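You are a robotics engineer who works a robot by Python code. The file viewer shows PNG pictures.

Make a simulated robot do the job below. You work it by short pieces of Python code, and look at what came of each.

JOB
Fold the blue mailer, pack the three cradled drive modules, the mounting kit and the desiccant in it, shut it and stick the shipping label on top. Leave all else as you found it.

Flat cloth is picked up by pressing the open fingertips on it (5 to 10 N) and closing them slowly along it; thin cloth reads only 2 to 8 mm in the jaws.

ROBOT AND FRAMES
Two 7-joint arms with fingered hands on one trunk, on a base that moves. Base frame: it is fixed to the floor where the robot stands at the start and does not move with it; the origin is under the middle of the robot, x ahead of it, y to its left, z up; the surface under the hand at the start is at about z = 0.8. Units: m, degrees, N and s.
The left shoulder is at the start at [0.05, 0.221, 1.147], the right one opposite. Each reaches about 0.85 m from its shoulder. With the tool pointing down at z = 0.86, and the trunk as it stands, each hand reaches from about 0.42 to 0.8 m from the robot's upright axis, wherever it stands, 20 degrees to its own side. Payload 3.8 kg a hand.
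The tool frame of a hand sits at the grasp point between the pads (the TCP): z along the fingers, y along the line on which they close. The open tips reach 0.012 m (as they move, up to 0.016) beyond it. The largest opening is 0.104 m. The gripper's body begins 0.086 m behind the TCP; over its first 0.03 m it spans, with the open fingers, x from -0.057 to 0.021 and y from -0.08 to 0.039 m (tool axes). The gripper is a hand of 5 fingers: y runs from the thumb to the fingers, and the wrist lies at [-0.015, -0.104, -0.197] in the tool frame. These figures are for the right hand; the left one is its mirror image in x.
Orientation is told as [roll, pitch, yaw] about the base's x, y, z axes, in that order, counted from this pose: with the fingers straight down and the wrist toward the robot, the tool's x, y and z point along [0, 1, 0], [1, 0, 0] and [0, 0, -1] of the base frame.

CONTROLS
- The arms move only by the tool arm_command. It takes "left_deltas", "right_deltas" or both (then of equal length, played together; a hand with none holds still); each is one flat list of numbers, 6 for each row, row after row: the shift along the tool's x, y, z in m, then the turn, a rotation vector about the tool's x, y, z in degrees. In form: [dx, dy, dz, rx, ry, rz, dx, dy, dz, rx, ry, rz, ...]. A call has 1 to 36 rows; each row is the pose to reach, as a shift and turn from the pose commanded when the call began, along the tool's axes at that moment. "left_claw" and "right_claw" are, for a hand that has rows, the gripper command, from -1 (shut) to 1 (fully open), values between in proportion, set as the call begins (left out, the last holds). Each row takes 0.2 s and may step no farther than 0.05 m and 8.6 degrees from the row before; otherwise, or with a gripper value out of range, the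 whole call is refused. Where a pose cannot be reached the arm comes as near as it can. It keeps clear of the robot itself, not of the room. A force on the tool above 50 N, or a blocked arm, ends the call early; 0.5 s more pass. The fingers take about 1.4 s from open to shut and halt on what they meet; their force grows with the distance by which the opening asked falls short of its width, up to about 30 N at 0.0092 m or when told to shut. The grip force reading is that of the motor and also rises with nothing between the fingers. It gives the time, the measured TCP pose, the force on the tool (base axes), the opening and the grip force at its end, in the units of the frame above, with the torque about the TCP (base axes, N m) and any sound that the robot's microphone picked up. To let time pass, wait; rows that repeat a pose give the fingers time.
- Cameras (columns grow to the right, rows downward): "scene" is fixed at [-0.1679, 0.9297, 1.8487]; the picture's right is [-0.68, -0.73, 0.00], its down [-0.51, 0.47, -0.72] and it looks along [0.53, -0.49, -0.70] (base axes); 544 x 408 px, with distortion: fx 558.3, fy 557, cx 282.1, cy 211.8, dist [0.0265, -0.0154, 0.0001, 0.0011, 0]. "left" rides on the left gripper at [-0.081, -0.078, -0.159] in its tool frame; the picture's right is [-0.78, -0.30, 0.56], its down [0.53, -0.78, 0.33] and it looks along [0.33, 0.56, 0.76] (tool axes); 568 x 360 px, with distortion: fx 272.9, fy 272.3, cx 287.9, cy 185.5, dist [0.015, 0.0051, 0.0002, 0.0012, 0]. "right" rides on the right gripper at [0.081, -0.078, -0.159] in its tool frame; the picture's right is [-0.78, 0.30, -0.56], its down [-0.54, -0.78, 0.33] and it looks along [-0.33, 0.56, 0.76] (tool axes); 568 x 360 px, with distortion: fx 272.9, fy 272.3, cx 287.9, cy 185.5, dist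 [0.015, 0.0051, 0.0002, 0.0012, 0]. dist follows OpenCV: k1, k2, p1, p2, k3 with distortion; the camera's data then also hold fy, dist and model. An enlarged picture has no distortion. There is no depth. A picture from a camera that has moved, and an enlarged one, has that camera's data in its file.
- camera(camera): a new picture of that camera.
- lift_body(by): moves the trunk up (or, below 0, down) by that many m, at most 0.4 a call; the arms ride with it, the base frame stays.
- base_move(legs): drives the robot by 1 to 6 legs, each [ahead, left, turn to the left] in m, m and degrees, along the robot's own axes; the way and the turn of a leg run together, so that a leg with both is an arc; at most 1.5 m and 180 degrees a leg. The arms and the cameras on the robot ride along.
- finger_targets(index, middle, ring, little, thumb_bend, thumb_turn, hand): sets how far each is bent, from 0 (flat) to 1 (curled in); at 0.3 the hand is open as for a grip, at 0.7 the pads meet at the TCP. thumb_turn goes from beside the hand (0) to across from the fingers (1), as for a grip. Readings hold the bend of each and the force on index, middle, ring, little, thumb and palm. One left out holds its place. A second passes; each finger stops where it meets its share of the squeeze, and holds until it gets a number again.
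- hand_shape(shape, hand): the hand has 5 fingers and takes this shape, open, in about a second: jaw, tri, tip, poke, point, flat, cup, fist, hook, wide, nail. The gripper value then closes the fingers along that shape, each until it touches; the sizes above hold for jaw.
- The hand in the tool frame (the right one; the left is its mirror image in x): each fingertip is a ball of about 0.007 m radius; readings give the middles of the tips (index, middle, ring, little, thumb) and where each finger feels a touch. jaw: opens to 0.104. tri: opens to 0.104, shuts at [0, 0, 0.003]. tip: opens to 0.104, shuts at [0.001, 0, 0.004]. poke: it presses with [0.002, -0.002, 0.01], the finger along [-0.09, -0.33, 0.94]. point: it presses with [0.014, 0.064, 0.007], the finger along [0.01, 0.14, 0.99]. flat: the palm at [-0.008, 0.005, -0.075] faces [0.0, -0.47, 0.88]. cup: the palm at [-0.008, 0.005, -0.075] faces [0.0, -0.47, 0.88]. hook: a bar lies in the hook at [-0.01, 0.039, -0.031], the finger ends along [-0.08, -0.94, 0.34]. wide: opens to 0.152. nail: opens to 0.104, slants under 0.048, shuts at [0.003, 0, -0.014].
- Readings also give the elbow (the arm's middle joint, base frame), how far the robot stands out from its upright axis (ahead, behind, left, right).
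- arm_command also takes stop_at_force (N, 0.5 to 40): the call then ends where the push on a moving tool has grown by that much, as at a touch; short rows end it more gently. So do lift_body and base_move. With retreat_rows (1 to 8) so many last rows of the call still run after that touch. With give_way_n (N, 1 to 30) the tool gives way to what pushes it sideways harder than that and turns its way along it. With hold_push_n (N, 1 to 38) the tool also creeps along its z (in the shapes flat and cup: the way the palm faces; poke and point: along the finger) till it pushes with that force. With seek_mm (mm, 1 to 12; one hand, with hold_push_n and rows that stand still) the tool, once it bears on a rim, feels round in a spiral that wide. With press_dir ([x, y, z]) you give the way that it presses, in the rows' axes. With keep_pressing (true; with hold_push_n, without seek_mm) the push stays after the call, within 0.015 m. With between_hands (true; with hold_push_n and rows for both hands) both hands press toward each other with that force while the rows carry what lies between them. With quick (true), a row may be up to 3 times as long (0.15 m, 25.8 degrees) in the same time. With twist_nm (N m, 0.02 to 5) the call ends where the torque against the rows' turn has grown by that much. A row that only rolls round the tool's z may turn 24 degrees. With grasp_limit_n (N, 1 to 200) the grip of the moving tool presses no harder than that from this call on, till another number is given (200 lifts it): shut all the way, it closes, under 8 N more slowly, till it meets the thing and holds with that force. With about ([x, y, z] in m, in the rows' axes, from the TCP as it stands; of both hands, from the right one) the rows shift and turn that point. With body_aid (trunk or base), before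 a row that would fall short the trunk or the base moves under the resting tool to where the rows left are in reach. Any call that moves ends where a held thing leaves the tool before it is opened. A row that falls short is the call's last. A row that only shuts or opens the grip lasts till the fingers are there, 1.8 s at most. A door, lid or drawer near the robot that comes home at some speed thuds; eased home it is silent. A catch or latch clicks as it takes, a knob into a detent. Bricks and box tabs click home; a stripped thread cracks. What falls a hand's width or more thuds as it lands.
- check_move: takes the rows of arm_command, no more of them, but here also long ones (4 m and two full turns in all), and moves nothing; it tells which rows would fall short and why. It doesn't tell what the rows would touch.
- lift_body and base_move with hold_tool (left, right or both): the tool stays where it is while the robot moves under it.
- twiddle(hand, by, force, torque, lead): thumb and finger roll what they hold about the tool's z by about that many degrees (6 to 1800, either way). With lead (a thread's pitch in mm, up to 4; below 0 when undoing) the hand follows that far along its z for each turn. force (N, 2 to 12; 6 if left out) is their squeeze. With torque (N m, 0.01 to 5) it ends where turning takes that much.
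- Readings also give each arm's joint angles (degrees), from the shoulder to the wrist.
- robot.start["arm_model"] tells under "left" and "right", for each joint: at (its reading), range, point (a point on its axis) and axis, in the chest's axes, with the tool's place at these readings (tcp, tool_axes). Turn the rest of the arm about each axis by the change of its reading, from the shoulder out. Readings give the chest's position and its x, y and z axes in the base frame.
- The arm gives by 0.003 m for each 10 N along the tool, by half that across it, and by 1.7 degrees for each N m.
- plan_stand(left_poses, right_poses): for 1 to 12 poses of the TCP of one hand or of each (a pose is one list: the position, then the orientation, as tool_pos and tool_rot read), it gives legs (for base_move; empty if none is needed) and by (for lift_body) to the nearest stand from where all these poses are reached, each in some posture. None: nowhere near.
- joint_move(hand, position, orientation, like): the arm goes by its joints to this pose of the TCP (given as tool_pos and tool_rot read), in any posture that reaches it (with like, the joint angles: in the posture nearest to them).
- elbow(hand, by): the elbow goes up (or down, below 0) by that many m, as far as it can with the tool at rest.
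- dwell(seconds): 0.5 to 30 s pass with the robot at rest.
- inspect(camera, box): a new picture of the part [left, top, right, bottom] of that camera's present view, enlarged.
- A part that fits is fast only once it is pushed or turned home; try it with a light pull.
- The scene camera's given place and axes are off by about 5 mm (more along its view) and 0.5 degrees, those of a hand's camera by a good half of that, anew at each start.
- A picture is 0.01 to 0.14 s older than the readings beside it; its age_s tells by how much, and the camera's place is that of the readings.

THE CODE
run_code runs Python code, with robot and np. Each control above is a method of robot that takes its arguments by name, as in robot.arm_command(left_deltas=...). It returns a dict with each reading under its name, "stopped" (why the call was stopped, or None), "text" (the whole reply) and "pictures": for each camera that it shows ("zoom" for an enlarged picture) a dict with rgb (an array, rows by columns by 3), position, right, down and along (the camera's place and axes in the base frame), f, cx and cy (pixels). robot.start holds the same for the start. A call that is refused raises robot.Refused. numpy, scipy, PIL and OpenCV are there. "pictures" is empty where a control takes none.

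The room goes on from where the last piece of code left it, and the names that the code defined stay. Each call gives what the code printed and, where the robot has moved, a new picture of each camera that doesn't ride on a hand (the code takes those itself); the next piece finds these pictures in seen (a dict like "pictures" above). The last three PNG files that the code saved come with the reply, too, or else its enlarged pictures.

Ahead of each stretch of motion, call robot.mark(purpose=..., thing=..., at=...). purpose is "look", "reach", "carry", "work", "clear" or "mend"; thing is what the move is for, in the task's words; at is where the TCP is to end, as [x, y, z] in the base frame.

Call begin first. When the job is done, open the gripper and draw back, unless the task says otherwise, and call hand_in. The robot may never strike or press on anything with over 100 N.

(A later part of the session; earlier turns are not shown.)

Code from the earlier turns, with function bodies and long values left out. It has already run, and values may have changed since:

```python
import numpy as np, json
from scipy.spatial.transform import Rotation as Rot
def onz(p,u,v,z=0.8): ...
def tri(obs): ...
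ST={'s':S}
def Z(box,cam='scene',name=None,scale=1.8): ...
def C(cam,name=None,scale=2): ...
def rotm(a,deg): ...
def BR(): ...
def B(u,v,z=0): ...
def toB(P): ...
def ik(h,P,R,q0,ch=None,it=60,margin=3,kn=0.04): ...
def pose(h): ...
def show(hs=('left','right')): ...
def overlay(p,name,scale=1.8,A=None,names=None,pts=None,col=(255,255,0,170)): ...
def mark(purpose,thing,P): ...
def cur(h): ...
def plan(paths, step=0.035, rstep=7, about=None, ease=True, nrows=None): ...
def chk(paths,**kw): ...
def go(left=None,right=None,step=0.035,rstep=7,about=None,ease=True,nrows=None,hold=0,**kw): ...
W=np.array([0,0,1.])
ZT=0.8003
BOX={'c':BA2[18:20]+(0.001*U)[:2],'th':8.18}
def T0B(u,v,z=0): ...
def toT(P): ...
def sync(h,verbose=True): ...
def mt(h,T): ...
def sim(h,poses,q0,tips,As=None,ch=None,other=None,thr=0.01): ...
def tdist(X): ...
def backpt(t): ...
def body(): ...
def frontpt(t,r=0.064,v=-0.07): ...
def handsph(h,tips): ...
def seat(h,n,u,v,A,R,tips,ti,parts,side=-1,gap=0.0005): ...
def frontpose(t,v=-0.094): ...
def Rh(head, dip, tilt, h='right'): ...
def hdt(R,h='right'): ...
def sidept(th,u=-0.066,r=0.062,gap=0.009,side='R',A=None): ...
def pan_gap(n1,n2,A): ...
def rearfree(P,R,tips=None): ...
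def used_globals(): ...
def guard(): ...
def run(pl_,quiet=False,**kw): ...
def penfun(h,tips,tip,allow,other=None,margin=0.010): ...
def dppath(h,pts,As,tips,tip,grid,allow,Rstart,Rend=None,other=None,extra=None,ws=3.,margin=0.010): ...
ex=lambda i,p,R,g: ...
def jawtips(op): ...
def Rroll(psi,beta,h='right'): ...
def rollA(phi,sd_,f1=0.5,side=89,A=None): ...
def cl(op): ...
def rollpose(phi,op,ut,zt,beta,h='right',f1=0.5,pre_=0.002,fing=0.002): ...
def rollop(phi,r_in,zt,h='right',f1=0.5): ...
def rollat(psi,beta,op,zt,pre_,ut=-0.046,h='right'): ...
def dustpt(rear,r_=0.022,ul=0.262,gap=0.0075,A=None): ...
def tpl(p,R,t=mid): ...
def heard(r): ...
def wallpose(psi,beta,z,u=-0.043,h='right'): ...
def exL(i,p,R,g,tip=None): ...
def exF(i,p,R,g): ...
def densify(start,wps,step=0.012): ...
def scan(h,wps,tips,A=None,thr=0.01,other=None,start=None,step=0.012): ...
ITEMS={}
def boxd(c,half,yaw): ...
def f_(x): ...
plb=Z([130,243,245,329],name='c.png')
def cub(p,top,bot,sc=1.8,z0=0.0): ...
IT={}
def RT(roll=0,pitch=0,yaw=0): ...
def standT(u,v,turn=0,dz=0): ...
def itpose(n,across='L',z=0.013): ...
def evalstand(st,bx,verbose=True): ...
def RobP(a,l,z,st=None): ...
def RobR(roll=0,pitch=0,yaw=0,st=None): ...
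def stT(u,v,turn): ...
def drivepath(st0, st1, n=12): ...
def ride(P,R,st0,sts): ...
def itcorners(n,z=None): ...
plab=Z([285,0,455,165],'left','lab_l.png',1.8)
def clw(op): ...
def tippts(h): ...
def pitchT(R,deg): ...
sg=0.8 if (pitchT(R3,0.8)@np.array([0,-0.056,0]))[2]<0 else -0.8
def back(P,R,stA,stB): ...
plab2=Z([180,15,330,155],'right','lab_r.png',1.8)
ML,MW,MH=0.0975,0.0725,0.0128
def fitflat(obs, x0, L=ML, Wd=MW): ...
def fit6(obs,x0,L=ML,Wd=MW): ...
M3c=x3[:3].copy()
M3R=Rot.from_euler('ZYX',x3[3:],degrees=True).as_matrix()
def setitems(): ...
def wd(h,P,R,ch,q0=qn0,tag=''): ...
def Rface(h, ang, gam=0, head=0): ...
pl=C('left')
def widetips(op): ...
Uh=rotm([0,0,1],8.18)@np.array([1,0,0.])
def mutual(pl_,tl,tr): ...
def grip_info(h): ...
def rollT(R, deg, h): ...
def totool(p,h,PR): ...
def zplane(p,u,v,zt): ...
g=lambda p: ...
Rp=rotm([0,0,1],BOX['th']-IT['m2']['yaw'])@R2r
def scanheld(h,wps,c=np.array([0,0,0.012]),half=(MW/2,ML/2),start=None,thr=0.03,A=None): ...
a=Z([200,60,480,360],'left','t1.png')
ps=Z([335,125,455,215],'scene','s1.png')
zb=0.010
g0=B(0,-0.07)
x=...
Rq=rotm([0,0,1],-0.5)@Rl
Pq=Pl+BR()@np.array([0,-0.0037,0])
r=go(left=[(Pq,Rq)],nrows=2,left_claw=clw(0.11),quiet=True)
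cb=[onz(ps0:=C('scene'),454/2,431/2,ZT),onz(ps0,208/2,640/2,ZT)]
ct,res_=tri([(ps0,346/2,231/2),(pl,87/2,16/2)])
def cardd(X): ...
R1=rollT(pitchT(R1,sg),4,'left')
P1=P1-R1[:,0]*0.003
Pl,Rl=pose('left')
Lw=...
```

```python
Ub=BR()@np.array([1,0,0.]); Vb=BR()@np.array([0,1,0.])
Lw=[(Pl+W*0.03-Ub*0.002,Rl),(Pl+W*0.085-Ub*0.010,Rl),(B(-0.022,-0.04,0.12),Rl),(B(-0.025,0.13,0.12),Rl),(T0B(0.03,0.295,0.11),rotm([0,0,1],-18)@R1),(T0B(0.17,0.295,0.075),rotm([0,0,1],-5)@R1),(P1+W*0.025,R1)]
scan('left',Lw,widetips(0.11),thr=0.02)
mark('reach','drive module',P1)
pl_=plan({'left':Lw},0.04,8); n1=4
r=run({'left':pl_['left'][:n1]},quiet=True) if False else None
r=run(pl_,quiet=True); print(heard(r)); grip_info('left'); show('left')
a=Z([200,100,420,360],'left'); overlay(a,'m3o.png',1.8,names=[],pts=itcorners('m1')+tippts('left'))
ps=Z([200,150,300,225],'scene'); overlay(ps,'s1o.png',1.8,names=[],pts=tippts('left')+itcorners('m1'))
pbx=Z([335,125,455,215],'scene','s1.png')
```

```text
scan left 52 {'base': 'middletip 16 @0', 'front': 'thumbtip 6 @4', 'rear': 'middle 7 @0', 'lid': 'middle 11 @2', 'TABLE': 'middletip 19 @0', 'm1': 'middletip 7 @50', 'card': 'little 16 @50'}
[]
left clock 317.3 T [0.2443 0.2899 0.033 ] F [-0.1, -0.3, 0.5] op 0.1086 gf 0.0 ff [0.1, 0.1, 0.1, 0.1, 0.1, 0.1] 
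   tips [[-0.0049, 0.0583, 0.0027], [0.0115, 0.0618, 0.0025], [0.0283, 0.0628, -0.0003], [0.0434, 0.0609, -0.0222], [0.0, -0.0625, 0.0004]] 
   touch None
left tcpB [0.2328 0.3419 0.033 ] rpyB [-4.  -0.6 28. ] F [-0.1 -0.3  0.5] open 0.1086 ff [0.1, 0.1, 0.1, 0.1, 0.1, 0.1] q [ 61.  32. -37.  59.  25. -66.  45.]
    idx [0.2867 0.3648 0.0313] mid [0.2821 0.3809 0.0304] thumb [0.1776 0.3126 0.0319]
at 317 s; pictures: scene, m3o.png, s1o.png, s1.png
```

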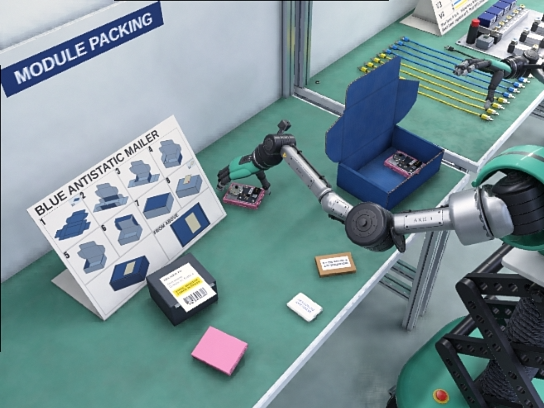

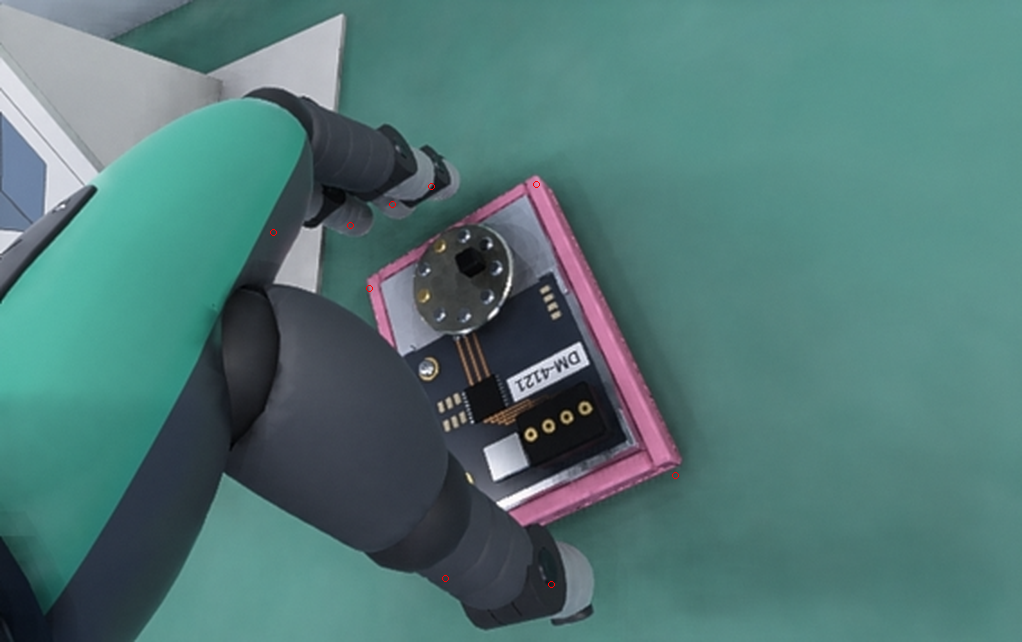

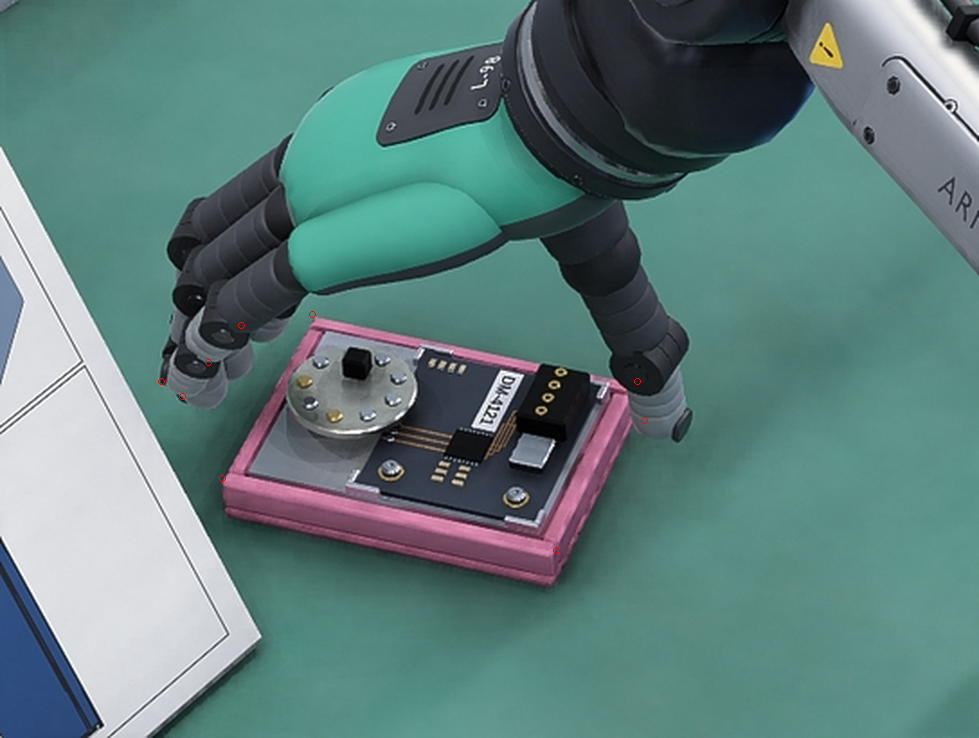

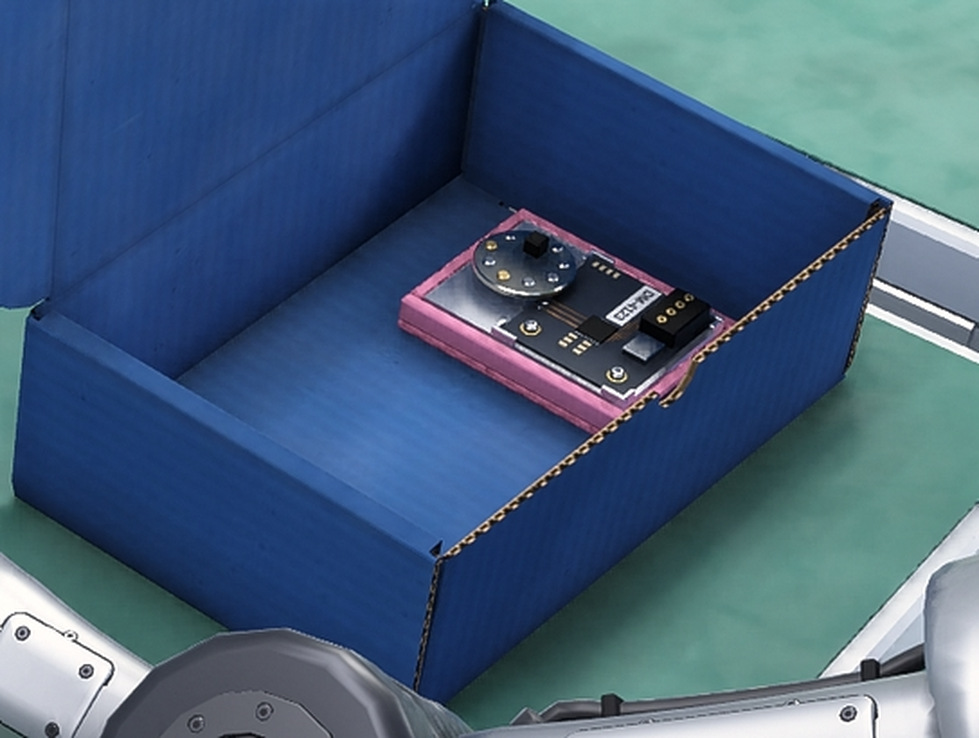

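```python
x=fitflat([(pbx,1.8,[(1,1,0.003+MH,402,299),(1,-1,0.003+MH,524,208),(1,1,0.003,398,326),(-1,1,0.003+MH,622,416)])],[g0[0],g0[1],1]); print('m2 in B',toB(np.r_[x[:2],ZT]),x[2]-BOX['th'])
IT['m2'].update(c=np.r_[x[:2],ZT+0.003],yaw=x[2]); ITEMS['m2']=boxd(IT['m2']['c']+W*0.013,[ML/2,MW/2,0.013],x[2])
sync('left',False); Pl,Rl=pose('left')
G=np.r_[P1[:2],ZT+0.0118]+R1[:,1]*np.array([1,1,0])*0.004
r=go(left=[(G+W*0.012,R1),(G,R1)],nrows=3,quiet=True); print(heard(r)); grip_info('left')
```

```text
T [-0.0375 -0.096 ] yawT -6.7 res [-0.4 -1.1 -0.3 -0.5 -0.6 -0.9  1.3  2.4]
m2 in B [-0.0031 -0.0737  0.    ] -0.12673477290461999
[]
left clock 318.3 T [0.2472 0.2918 0.0109] F [-0.5, -0.6, 0.2] op 0.1088 gf 0.0 ff [0.3, 0.0, 0.0, 0.0, 0.0, 0.1] 
   tips [[-0.0061, 0.0591, 0.0032], [0.0115, 0.0618, 0.0025], [0.0283, 0.0628, -0.0003], [0.0434, 0.0609, -0.0222], [0.0, -0.0625, 0.0004]] 
   touch [[-0.0062, 0.0509, -0.0004], None, None, None, None]
at 318 s; pictures: scene
```

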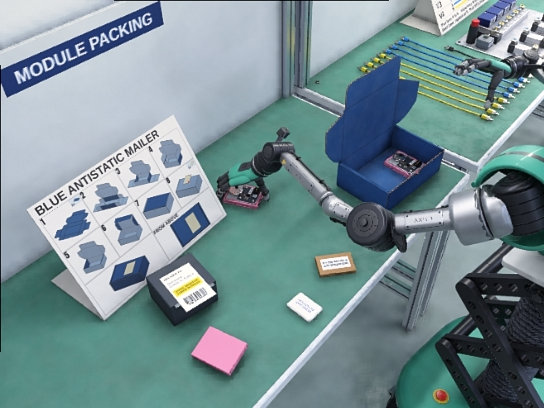

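```python
sync('left',False); Pc,Rc=cur('left'); G=Pc-W*0.0012+R1[:,1]*np.array([1,1,0])*0.001
r=go(left=[(G,R1)],nrows=4,left_claw=clw(0.086),grasp_limit_n=18,quiet=True); print(heard(r)); grip_info('left')
t0=Z([230,150,400,350],'left','t0.png')
ITEMS.pop('m1',None)
Pl,Rl=pose('left'); Rp=rotm([0,0,1],BOX['th']-IT['m1']['yaw'])@R1
Lw=[(Pl+W*0.025-Uh*0.005,Rl),(T0B(0.13,0.285,0.085),rotm([0,0,1],-10)@Rl),(T0B(0.01,0.26,0.115),rotm([0,0,1],8)@Rp),(B(-0.018,0.14,0.118),Rp),(B(-0.008,0.03,0.112),Rp),(B(-0.004,0.008,0.08),Rp),(B(-0.003,0.003,0.036),Rp)]
GT=mt('left',np.array(ST['s']['left_fingertips']))
scan('left',Lw,GT,thr=0.025); scanheld('left',Lw)
sync('left',False); chk({'left':Lw},step=0.04,rstep=8);
```

```text
[]
left clock 319.5 T [0.2476 0.2915 0.0113] F [-0.4, -0.5, 3.6] op 0.0913 gf 17.4 ff [12.1, 3.5, 1.6, 0.1, 18.3, 0.1] 
   tips [[-0.0062, 0.0515, 0.0034], [0.0102, 0.0536, 0.0041], [0.0269, 0.0529, 0.0005], [0.0427, 0.0494, -0.0144], [0.0003, -0.0569, 0.0013]] 
   touch [[-0.0065, 0.0474, 0.0013], [0.0112, 0.0468, 0.0045], [0.0279, 0.0476, 0.0011], None, [0.0004, -0.0507, -0.0022]]
  scan left 46 {'TABLE': 'middletip 13 @0', 'card': 'little 16 @0', 'spL': 'middletip 24 @33', 'lid': 'middle 16 @45', 'front': 'thumb 14 @43', 'rear': 'middle 14 @45', 'base': 'middletip 22 @45'}
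  held {'sideL': '21 @52', 'spL': '19 @52', 'inL': '20 @52', 'efL': '25 @52', 'erL': '26 @52', 'front': '29 @59', 'm2': '3 @67'}
CHECK 17 every row is in reach
left fingertips at the last pose, as now bent (base frame): [[0.548, -0.127, 0.833], [0.548, -0.11, 0.832], [0.548, -0.094, 0.834], [0.543, -0.077, 0.849], [0.438, -0.124, 0.833]]
at 319 s; pictures: scene, t0.png
```

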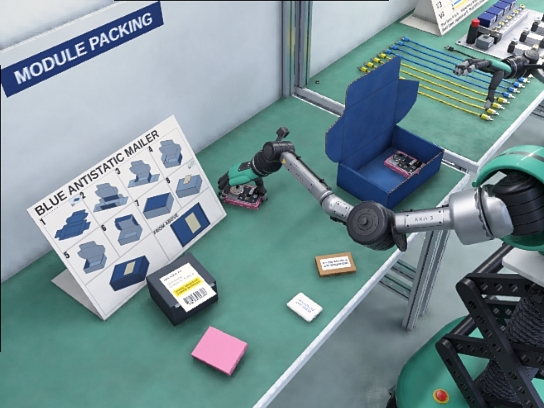

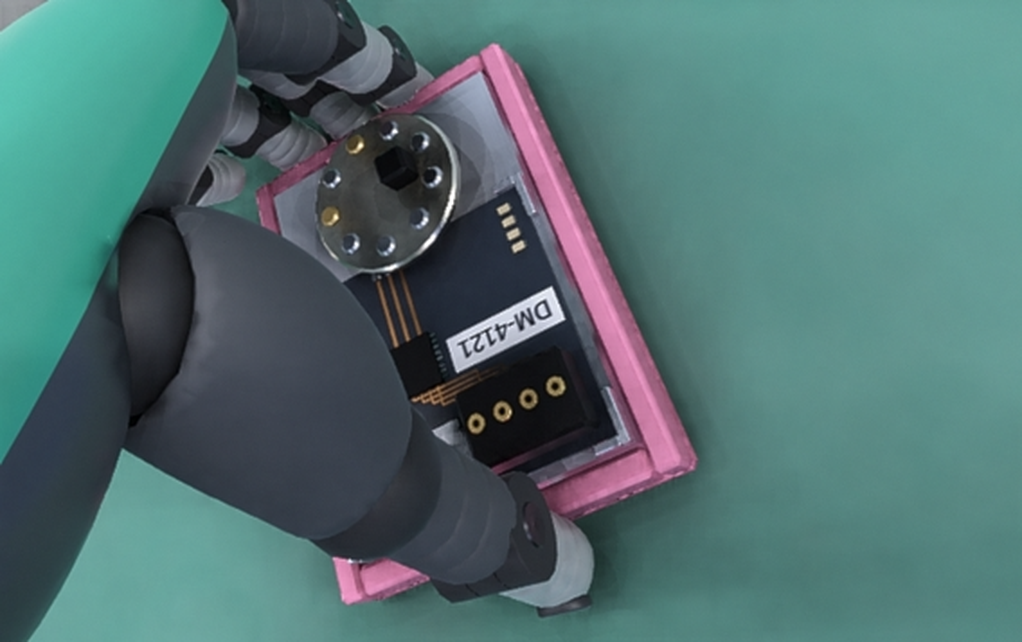

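```python
Lw[1]=(T0B(0.13,0.285,0.06),Lw[1][1]); Lw[2]=(T0B(0.01,0.26,0.105),Lw[2][1]); Lw[-1]=(B(-0.002,0.004,0.033),Rp)
scanheld('left',Lw)
mark('carry','drive module',B(-0.002,0.0,0.016))
r=go(left=Lw,step=0.04,rstep=8,quiet=True); print(heard(r)); grip_info('left'); show('left')
a=Z([200,60,480,360],'left','t1.png')
ps=Z([335,125,455,215],'scene','s1.png')
```

```text
held {'sideL': '21 @47', 'spL': '19 @47', 'inL': '20 @47', 'efL': '25 @47', 'erL': '26 @47', 'front': '29 @54', 'm2': '4 @62'}
[]
left clock 323.4 T [-0.0277 -0.0201  0.0312] F [-0.1, -0.2, -0.1] op 0.0928 gf 18.5 ff [10.4, 3.8, 2.2, 0.1, 15.4, 0.0] 
   tips [[-0.0058, 0.0515, 0.0042], [0.0111, 0.052, 0.0047], [0.0279, 0.053, 0.0], [0.043, 0.0473, -0.0159], [-0.0002, -0.0571, 0.0028]] 
   touch [[-0.0059, 0.0464, 0.0018], [0.0111, 0.0484, 0.0042], [0.0278, 0.0475, -0.0001], None, [0.0, -0.0513, 0.0006]]
left tcpB [-0.002   0.0029  0.0312] rpyB [-4.1 -1.  -0.2] F [-0.1 -0.2 -0.1] open 0.0928 ff [10.4, 3.8, 2.2, 0.1, 15.4, 0.0] q [ 48.  25. -59. 112.  14. -90.  67.]
    idx [ 0.0495 -0.0034  0.0283] mid [0.0501 0.0134 0.0266] thumb [-0.0591  0.0027  0.0274]
at 323 s; pictures: scene, t1.png, s1.png
```

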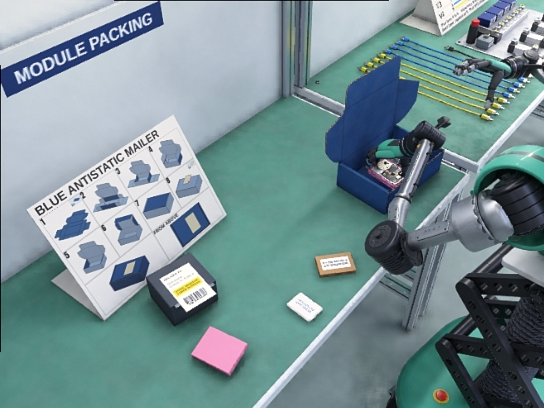

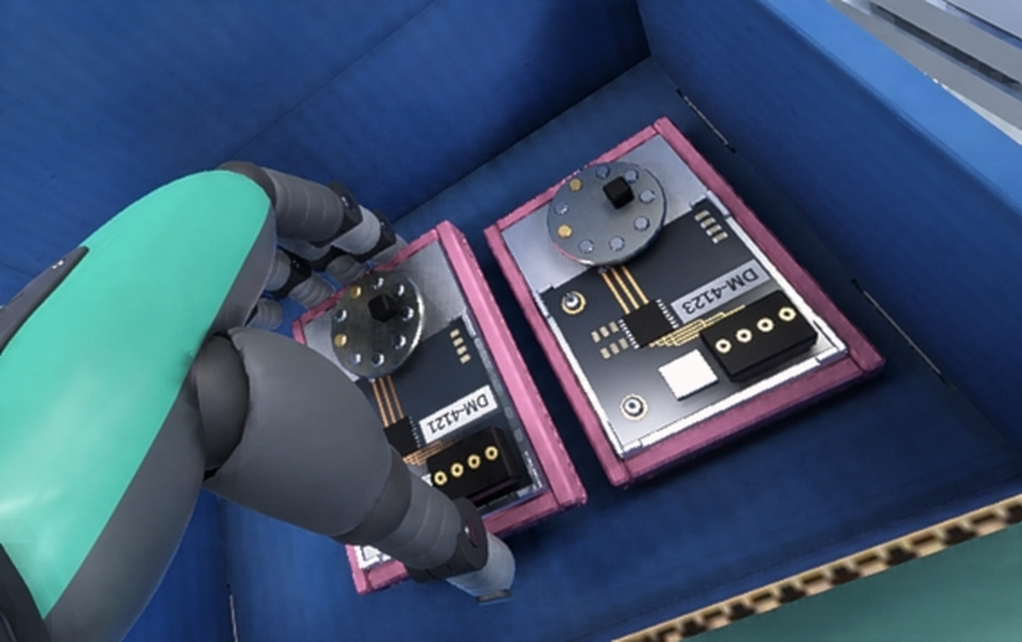

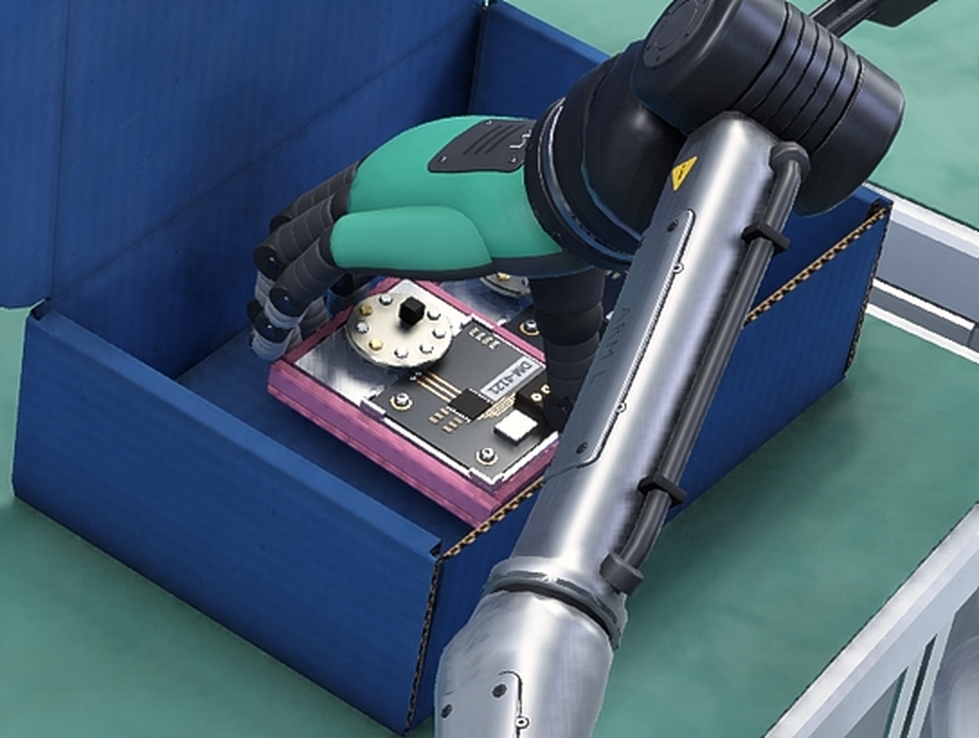

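```python
zb=0.0312-0.0113-0.002
x=fitflat([(ps,1.8,[(1,1,zb+MH,271,362),(1,1,zb,268,391),(-1,1,zb+MH,499,492)])],[g0[0],g0[1],1]); print('scene B',toB(np.r_[x[:2],ZT]),x[2]-BOX['th'])
x=fitflat([(a,1.8,[(1,1,zb+MH,291,322),(1,-1,zb+MH,447,220),(-1,1,zb+MH,357,590),(-1,-1,zb+MH,582,500)])],[g0[0],g0[1],1]); print('left: held',toB(np.r_[x[:2],ZT]),x[2]-BOX['th'])
x=fitflat([(a,1.8,[(1,1,0.003+MH,483,229),(1,-1,0.003+MH,665,116),(-1,1,0.003+MH,615,482),(-1,-1,0.003+MH,884,362)])],[g0[0],g0[1],1]); print('left: first',toB(np.r_[x[:2],ZT]),x[2]-BOX['th'])
for px in ((652,55),(700,113),(900,328),(232,612)): print(toB(onz(a,px[0]/1.8,px[1]/1.8,ZT+0.003)))
```

```text
T [-0.0284 -0.0207] yawT -6.2 res [-0.  -0.2 -0.4 -0.4  0.5  0.6]
scene B [-0.0027  0.0022  0.    ] 0.3722523703151799
T [-0.0293 -0.0181] yawT -6.3 res [ 1.5  0.4  1.   1.3 -0.1  0.9 -1.6 -2. ]
left: held [-0.0038  0.0047  0.    ] 0.24282056763512538
T [-0.0373 -0.0977] yawT -6.2 res [ 0.2  0.1  0.1 -0.3 -0.3  0.5  0.  -0.3]
left: first [-0.0027 -0.0753  0.    ] 0.3356845065290339
[ 0.0822 -0.125   0.003 ]
[ 0.0476 -0.1234  0.003 ]
[-0.0438 -0.1232  0.003 ]
[-0.0362  0.1152  0.003 ]
at 323 s; pictures: none, as the robot has not moved
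```

```python
sync('left',False); Pl,Rl=pose('left')
Pq=Pl-Vb*0.0045; Pq[2]=ZT+0.0162
r=go(left=[(np.r_[Pl[:2],ZT+0.0195]-Vb*0.001,Rl),(Pq,Rl)],nrows=4,quiet=True); print(heard(r)); grip_info('left')
sync('left',False)
r=go(left=[(Pq,Rl)],nrows=2,left_claw=clw(0.11),quiet=True); print(heard(r)); grip_info('left')
a=Z([200,60,480,360],'left','t1.png')
```

```text
[]
left clock 324.6 T [-0.0278 -0.0242  0.0182] F [-0.1, 1.1, 1.7] op 0.0927 gf 17.6 ff [10.3, 3.6, 2.3, 0.0, 16.0, 0.0] 
   tips [[-0.0058, 0.0515, 0.0042], [0.0111, 0.052, 0.0047], [0.0278, 0.0523, 0.0013], [0.043, 0.0473, -0.0159], [0.001, -0.0567, 0.0022]] 
   touch [[-0.0062, 0.0464, 0.0019], [0.0109, 0.0466, 0.0039], [0.0284, 0.0468, 0.001], None, [-0.0004, -0.051, 0.0002]]
[]
left clock 325.4 T [-0.0279 -0.0251  0.0168] F [0.6, 0.9, 0.6] op 0.1005 gf 0.0 ff [0.0, 0.1, 0.1, 0.0, 0.0, 0.0] 
   tips [[-0.0058, 0.0546, 0.004], [0.0118, 0.056, 0.0034], [0.0282, 0.057, -0.0001], [0.043, 0.0487, -0.015], [0.0013, -0.0598, 0.0007]] 
   touch None
at 325 s; pictures: scene, t1.png
```

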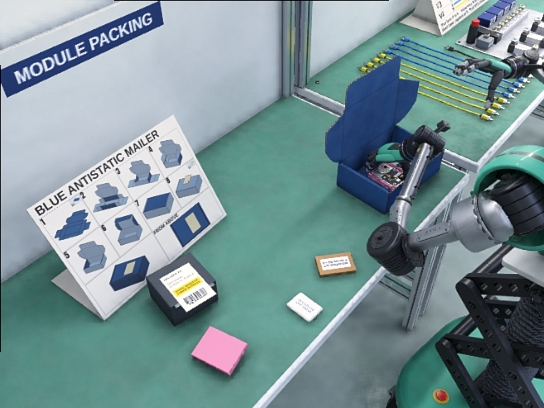

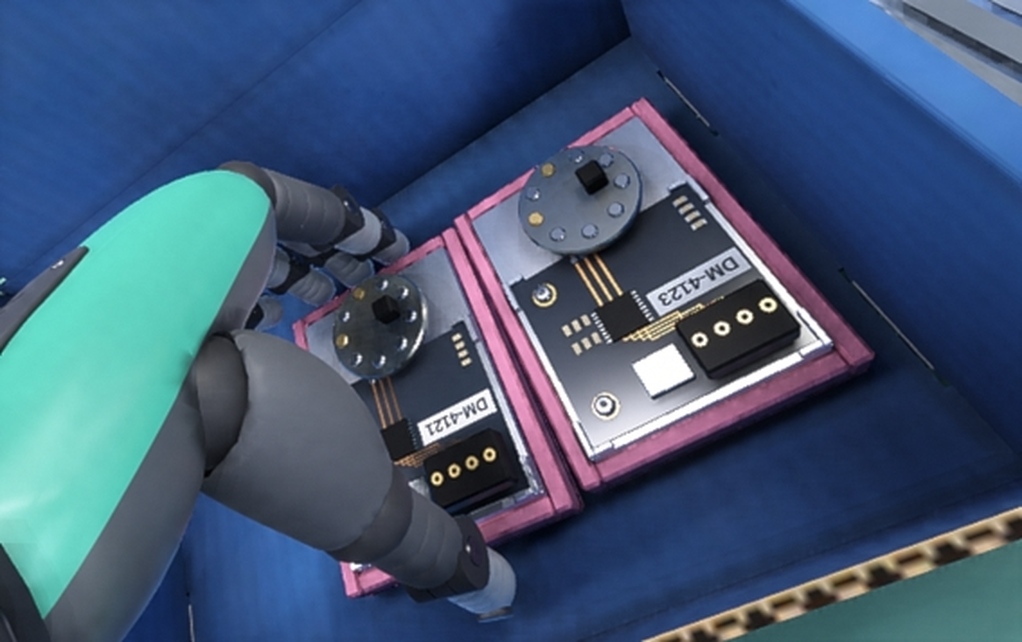

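```python
cl_l=[(298,290),(516,114),(731,328),(434,528)]   # far-left, far-right, near-right, near-left
cl_r=[(549,86),(739,314),(502,505),(244,220)]
cl_s=[(251,307),(499,170),(736,435),(483,590)]
LB=[]
for a_,b_,c_ in zip(cl_l,cl_r,cl_s):
    X,e=tri([(plab,a_[0]/1.8-.5,a_[1]/1.8-.5),(plab2,b_[0]/1.8-.5,b_[1]/1.8-.5)]); Y=onz(plb,c_[0]/1.8-.5,c_[1]/1.8-.5,X[2]); LB.append(Y); print(toT(X),e,toT(Y))
LB=np.array(LB); print('sides',[round(float(np.linalg.norm(LB[i]-LB[(i+1)%4])),4) for i in range(4)])
e=(LB[0]+LB[1]-LB[2]-LB[3])/2; labyaw=np.degrees(np.arctan2(e[1],e[0])); print(labyaw-8.18)
ITEMS['label']=boxd(LB.mean(0),[0.052,0.039,0.003],labyaw)
x=fitflat([(a,1.8,[(1,1,0.003+MH,291,323),(1,-1,0.003+MH,452,227),(-1,1,0.003+MH,346,594),(-1,-1,0.003+MH,578,504)])],[g0[0],g0[1],1]); print('mid',toB(np.r_[x[:2],ZT]),x[2]-BOX['th'])
IT['m1'].update(c=np.r_[x[:2],ZT+0.003],yaw=x[2]); ITEMS['m1']=boxd(IT['m1']['c']+W*0.013,[ML/2,MW/2,0.013],x[2])
zt=-M3R[:,2]; yt=M3R[:,1]; R3w=np.c_[np.cross(yt,zt),yt,zt]
G3=M3c+zt*0.003+R3w[:,0]*0.004
print([toT(G3+R3w@t) for t in mt('left',jawtips(0.07))])
sync('left',False); Pl,Rl=pose('left')
Lw=[(Pl+W*0.03,Rl),(Pl+W*0.085-Ub*0.008,Rl),(B(-0.022,0.05,0.12),Rl),(B(-0.03,0.2,0.12),rotm([0,0,1],15)@Rl),(T0B(-0.045,0.55,0.11),rotm([0,0,1],-22)@R3w),(G3-zt*0.055,R3w),(G3-zt*0.022,R3w)]
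ITEMS.pop('m3',None)
scan('left',Lw+[(G3,R3w)],widetips(0.11),thr=0.03); sim('left',Lw,ST['s']['left_joint angles'],widetips(0.11))
chk({'left':Lw+[(G3,R3w)]},step=0.045,rstep=8.3);
```

```text
[0.1572 0.6722 0.077 ] [array([0.6, 0.9]), array([ 0.9, -0.9])] [0.1593 0.6685 0.077 ]
[0.1367 0.6009 0.08  ] [array([0.6, 1.1]), array([ 0.9, -0.9])] [0.1399 0.5969 0.08  ]
[0.0301 0.6248 0.079 ] [array([0.1, 0.2]), array([ 0. , -0.1])] [0.0309 0.6213 0.079 ]
[0.048  0.6968 0.0773] [array([0.2, 0.3]), array([ 0.3, -0.3])] [0.0482 0.6941 0.0773]
sides [0.0742, 0.1117, 0.0748, 0.114]
-12.781718947955028
T [-0.0308 -0.0215] yawT -7.7 res [ 0.9 -0.3 -0.3 -0.5  1.   1.  -1.6 -0.1]
mid [-0.005   0.0011  0.    ] -1.1329311153267467
[array([-0.0456,  0.7349,  0.0079]), array([-0.0622,  0.7333,  0.0085]), array([-0.0784,  0.7327,  0.0143]), array([-0.0918,  0.7327,  0.0324]), array([-0.0388,  0.6525,  0.024 ])]
  scan left 65 {'base': 'middletip 16 @0', 'front': 'thumbtip 8 @4', 'rear': 'middle 7 @0', 'lid': 'middle 10 @2', 'TABLE': 'indextip 3 @64', 'm2': 'indextip 26 @0', 'm1': 'thumbdist 2 @0', 'spL': 'middletip 29 @13'}
    0 q[ 50  24 -59 112  16 -92  67] e0.000/0 w[-0.11  0.03  0.24] left rear:middle 8; lid:middle 10
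    1 q[  55   23  -57  117   21 -100   67] e0.000/0 w[-0.12  0.03  0.3 ] left 
    2 q[  54   33  -53  125   27 -100   66] e0.000/0 w[-0.13  0.08  0.31] left 
    3 q[ 42  60 -38 136  36 -94  74] e0.000/0 w[-0.14  0.2   0.31] left 
    4 q[ 24 105 -30 104  74 -81  96] e0.000/0 w[-0.09  0.5   0.32] left 
    5 q[ 25  85 -20  66  59 -89  85] e0.000/0 w[-0.07  0.66  0.29] left 
    6 q[ 22  84 -22  67  60 -85  88] e0.000/0 w[-0.08  0.65  0.26] left 
CHECK 21 every row is in reach
left fingertips at the last pose, as now bent (base frame): [[0.362, 0.64, 0.808], [0.345, 0.636, 0.809], [0.329, 0.633, 0.814], [0.319, 0.623, 0.832], [0.391, 0.523, 0.832]]
at 326 s; pictures: scene
```

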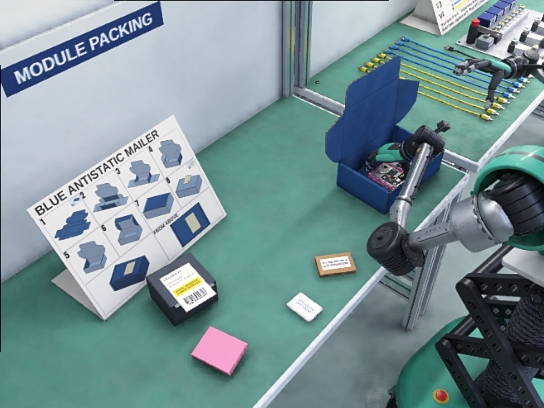

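```python
mark('mend','drive module',G3)
r=go(left=Lw,step=0.045,rstep=8.3,quiet=True); print(heard(r)); grip_info('left'); print(r['left_joint angles'],toT(np.array(r['left_elbow'])))
m3pts=[M3c+M3R@[sa*ML/2,sb*MW/2,0] for sa,sb in ((1,1),(1,-1),(-1,-1),(-1,1))]
a=Z([200,100,420,360],'left'); overlay(a,'m3o.png',1.8,names=[],pts=m3pts+tippts('left'))
ps=Z([170,290,280,390],'scene'); overlay(ps,'s1o.png',1.8,names=[],pts=tippts('left')+m3pts)
pbx=Z([335,125,455,215],'scene','s1.png')
```

```text
off target left [-0.0036  0.0006 -0.0033]
[]
left clock 330.4 T [-0.0464  0.7002  0.0407] F [0.6, 0.2, 0.4] op 0.1109 gf 0.1 ff [0.0, 0.1, 0.1, 0.0, 0.0, 0.0] 
   tips [[-0.0061, 0.0612, 0.0011], [0.0107, 0.0616, 0.0015], [0.0272, 0.0619, -0.001], [0.0423, 0.0575, -0.0202], [0.0006, -0.0621, 0.0001]] 
   touch None
[18.8, 83.9, -19.9, 66.8, 60.7, -84.2, 88.5] [-0.3396  0.5391  0.3156]
at 330 s; pictures: scene, m3o.png, s1o.png, s1.png
```

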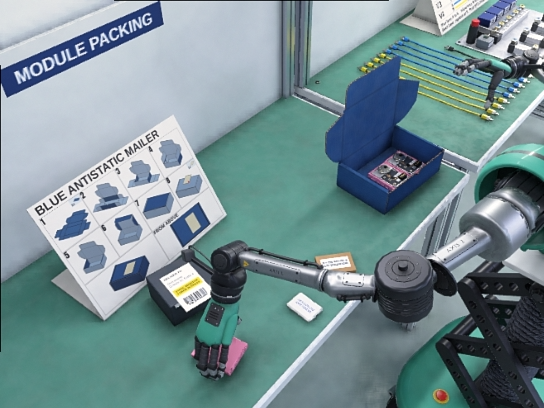

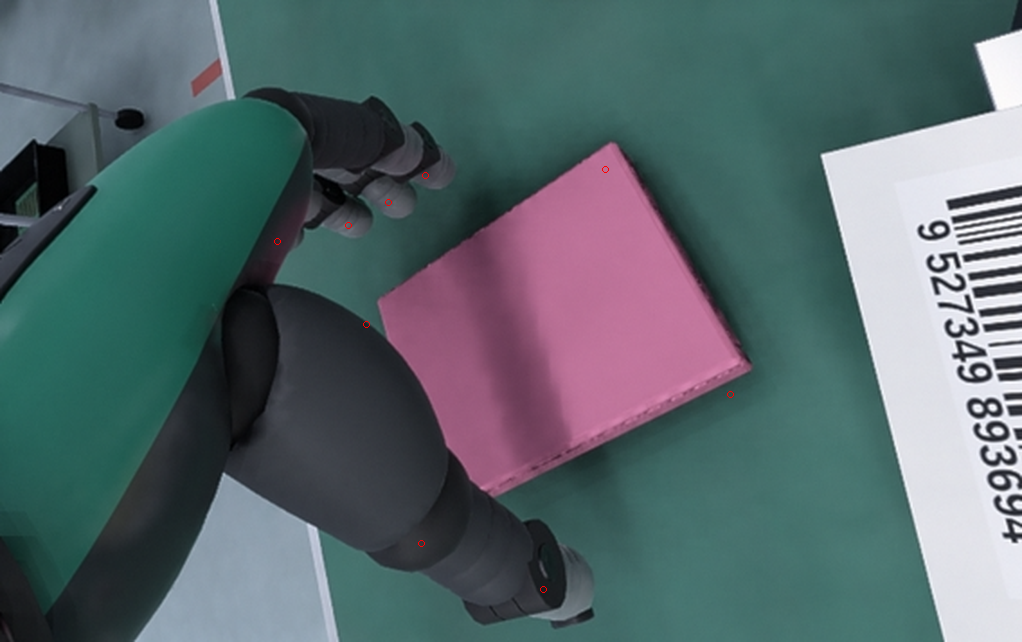

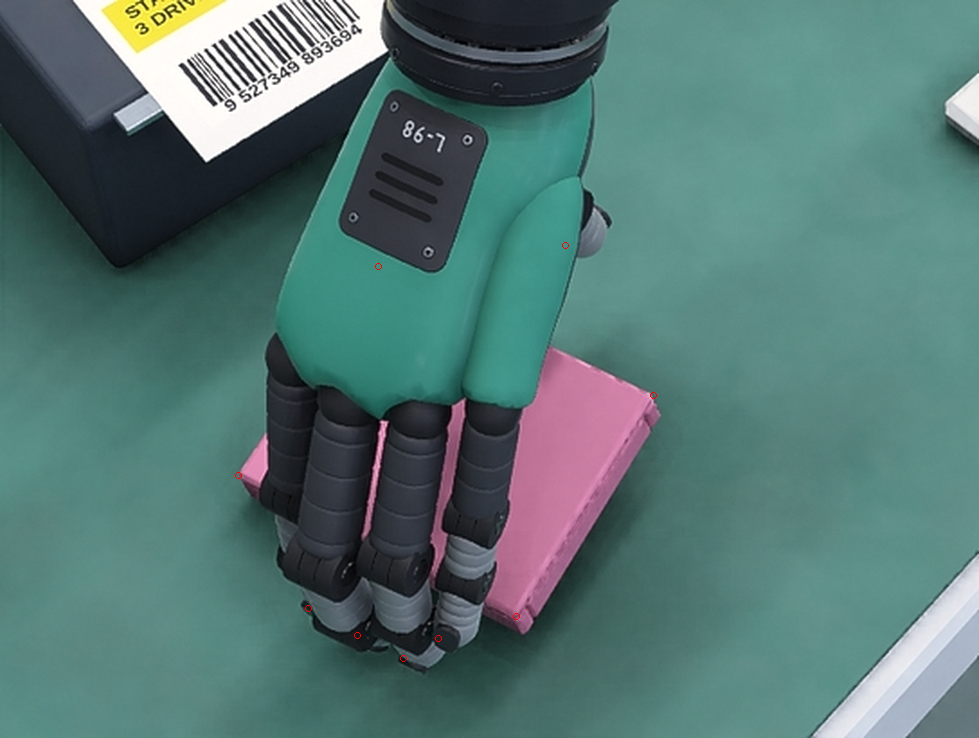

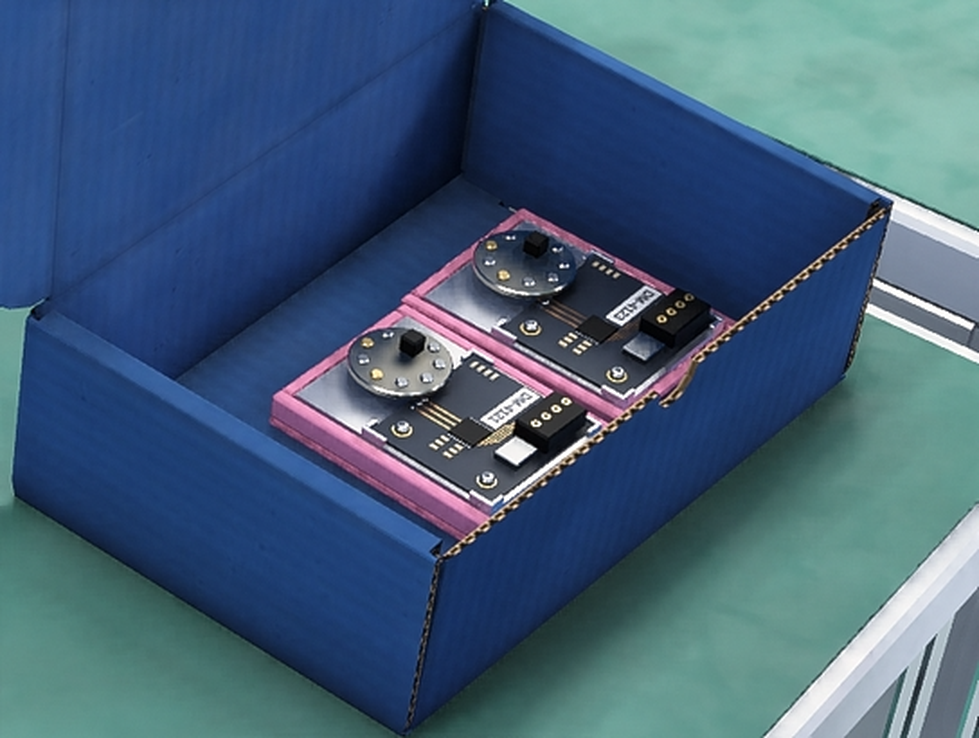

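```python
sync('left',False); Pl,Rl=pose('left')
G=G3+np.array([0.0016,0.0058,0.0012])
r=go(left=[(G-zt*0.008,R3w),(G,R3w)],nrows=3,left_claw=clw(0.092),quiet=True); print(heard(r)); grip_info('left'); print(toT(G))
sync('left',False); Pl,Rl=pose('left'); 
r=go(left=[(G,R3w)],nrows=4,left_claw=clw(0.06),grasp_limit_n=18,quiet=True); print(heard(r)); grip_info('left')
t0=Z([200,120,420,360],'left','t0.png')
ps=Z([170,290,280,390],'scene','s1.png')
```

```text
[]
left clock 331.5 T [-0.0423  0.6996  0.0242] F [0.4, -0.8, 1.0] op 0.0933 gf 0.1 ff [0.1, 0.1, 0.1, 0.2, 0.0, 0.0] 
   tips [[-0.006, 0.0527, 0.0044], [0.011, 0.053, 0.0043], [0.0288, 0.0525, -0.0003], [0.0426, 0.052, -0.0154], [-0.0007, -0.0507, 0.0031]] 
   touch None
[-0.0422  0.7006  0.0236]
[]
left clock 333.0 T [-0.0417  0.7034  0.0231] F [-0.3, 1.0, 0.0] op 0.0667 gf 17.6 ff [9.5, 5.2, 2.7, 0.0, 17.4, 0.1] 
   tips [[-0.0056, 0.0411, 0.0042], [0.0111, 0.0411, 0.004], [0.027, 0.0404, 0.0001], [0.0431, 0.0379, -0.0128], [-0.0012, -0.0415, 0.003]] 
   touch [[-0.0056, 0.0369, 0.0034], [0.0116, 0.0357, 0.0045], [0.0275, 0.0364, 0.0002], None, [-0.0013, -0.0377, 0.0031]]
at 333 s; pictures: scene, t0.png, s1.png
```

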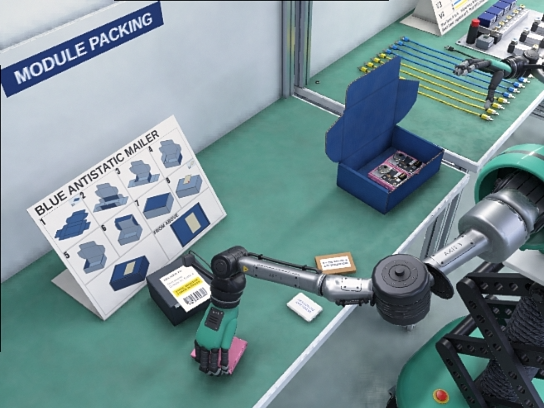

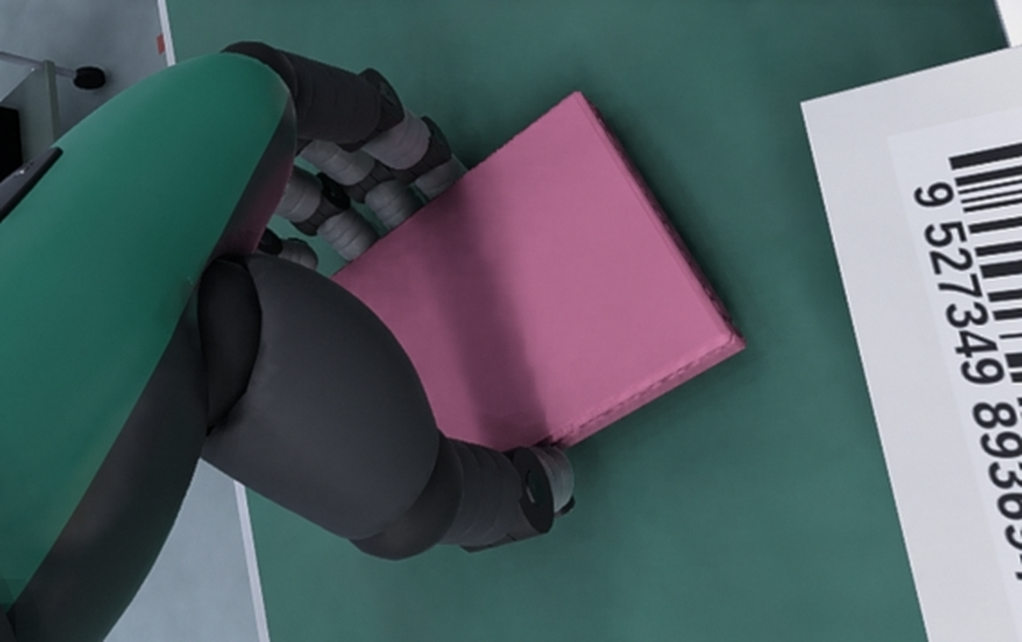

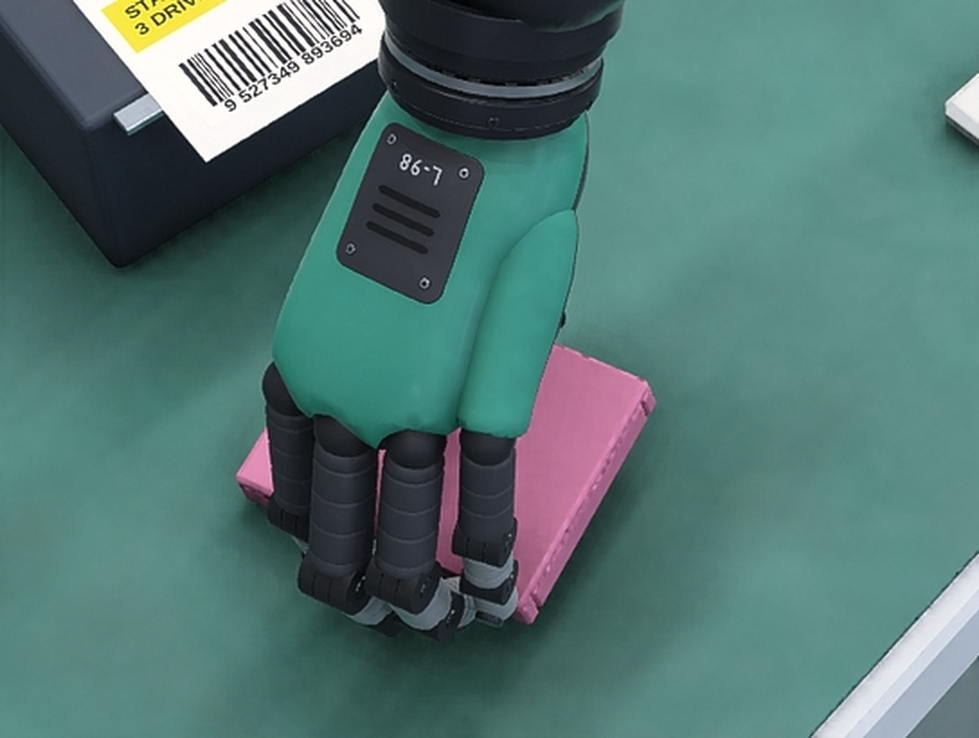

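```python
tq=totool(t0,'left',pose('left'))
def linepts(p,zt_,pxs): return np.array([zplane(p,a/1.8-.5,b/1.8-.5,zt_) for a,b in pxs])
for z_ in (-0.005,-0.003,-0.001): print(z_,np.round(linepts(tq,z_,[(577,91),(733,337),(333,273),(555,440)]),4).tolist())
def solve_rows(h,ps,q0,ch=None):
    q=np.array(q0,float); o=[]
    for P,R in ps:
        q,ep,er,pts=ik(h,P,R,q,ch,it=25,kn=0.02); o.append((q.copy(),ep,er,pts))
    return o
Ph=B(-0.04,0.10,0.175); RhL=Rface('left',-30,25)
Pl,Rl=pose('left')
Rmid=RT(0,0,20)
print(np.degrees(Rot.from_matrix(RhL@Rl.T).magnitude()))
Lw=[(Pl+W*0.025,Rl),(T0B(-0.05,0.52,0.07),rotm([0,0,1],-50)@Rl),(T0B(-0.05,0.34,0.12),rotm(Uh,-45)@RT(0,0,-5)),(Ph+Vb*0.06,RhL),(Ph,RhL)]
GT=mt('left',np.array(ST['s']['left_fingertips']))
sim('left',Lw,ST['s']['left_joint angles'],GT,thr=0.03); scan('left',Lw,GT,thr=0.03)
sync('left',False); chk({'left':Lw},step=0.04,rstep=8);
```

```text
-0.005 [[-0.0532, 0.035, -0.005], [-0.0571, -0.0377, -0.005], [0.0352, 0.0306, -0.005], [-0.0125, -0.0401, -0.005]]
-0.003 [[-0.0529, 0.0364, -0.003], [-0.0568, -0.0372, -0.003], [0.0367, 0.032, -0.003], [-0.0116, -0.0396, -0.003]]
-0.001 [[-0.0525, 0.0379, -0.001], [-0.0565, -0.0367, -0.001], [0.0382, 0.0334, -0.001], [-0.0107, -0.0391, -0.001]]
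123.0725361124463
    0 q[ 22  82 -20  65  58 -85  87] e0.000/0 w[-0.08  0.65  0.26] left TABLE:indextip 29
    1 q[ 13 114 -34 112  71 -55  84] e0.000/0 w[-0.12  0.48  0.28] left 
    2 q[ 82 111 -97 117 148 -27 -21] e0.000/0 w[-0.19  0.5   0.24] left 
    3 q[ 128  104 -144  130  161  -20   30] e0.037/16 w[-0.17  0.37  0.21] left 
    4 q[ 127   93 -144  135  161   -7   36] e0.041/20 w[-0.17  0.31  0.23] left efL:little 15; sideL:little 9; spL:little 7; inL:little 10
  scan left 52 {'TABLE': 'indextip 17 @0', 'sideL': 'little 9 @51', 'spL': 'little 7 @51', 'efL': 'little 15 @51', 'inL': 'little 10 @51'}
CHECK 28 every row is in reach
left fingertips at the last pose, as now bent (base frame): [[0.493, -0.036, 0.963], [0.485, -0.042, 0.95], [0.477, -0.044, 0.936], [0.466, -0.039, 0.92], [0.418, -0.021, 0.997]]
at 333 s; pictures: scene
```

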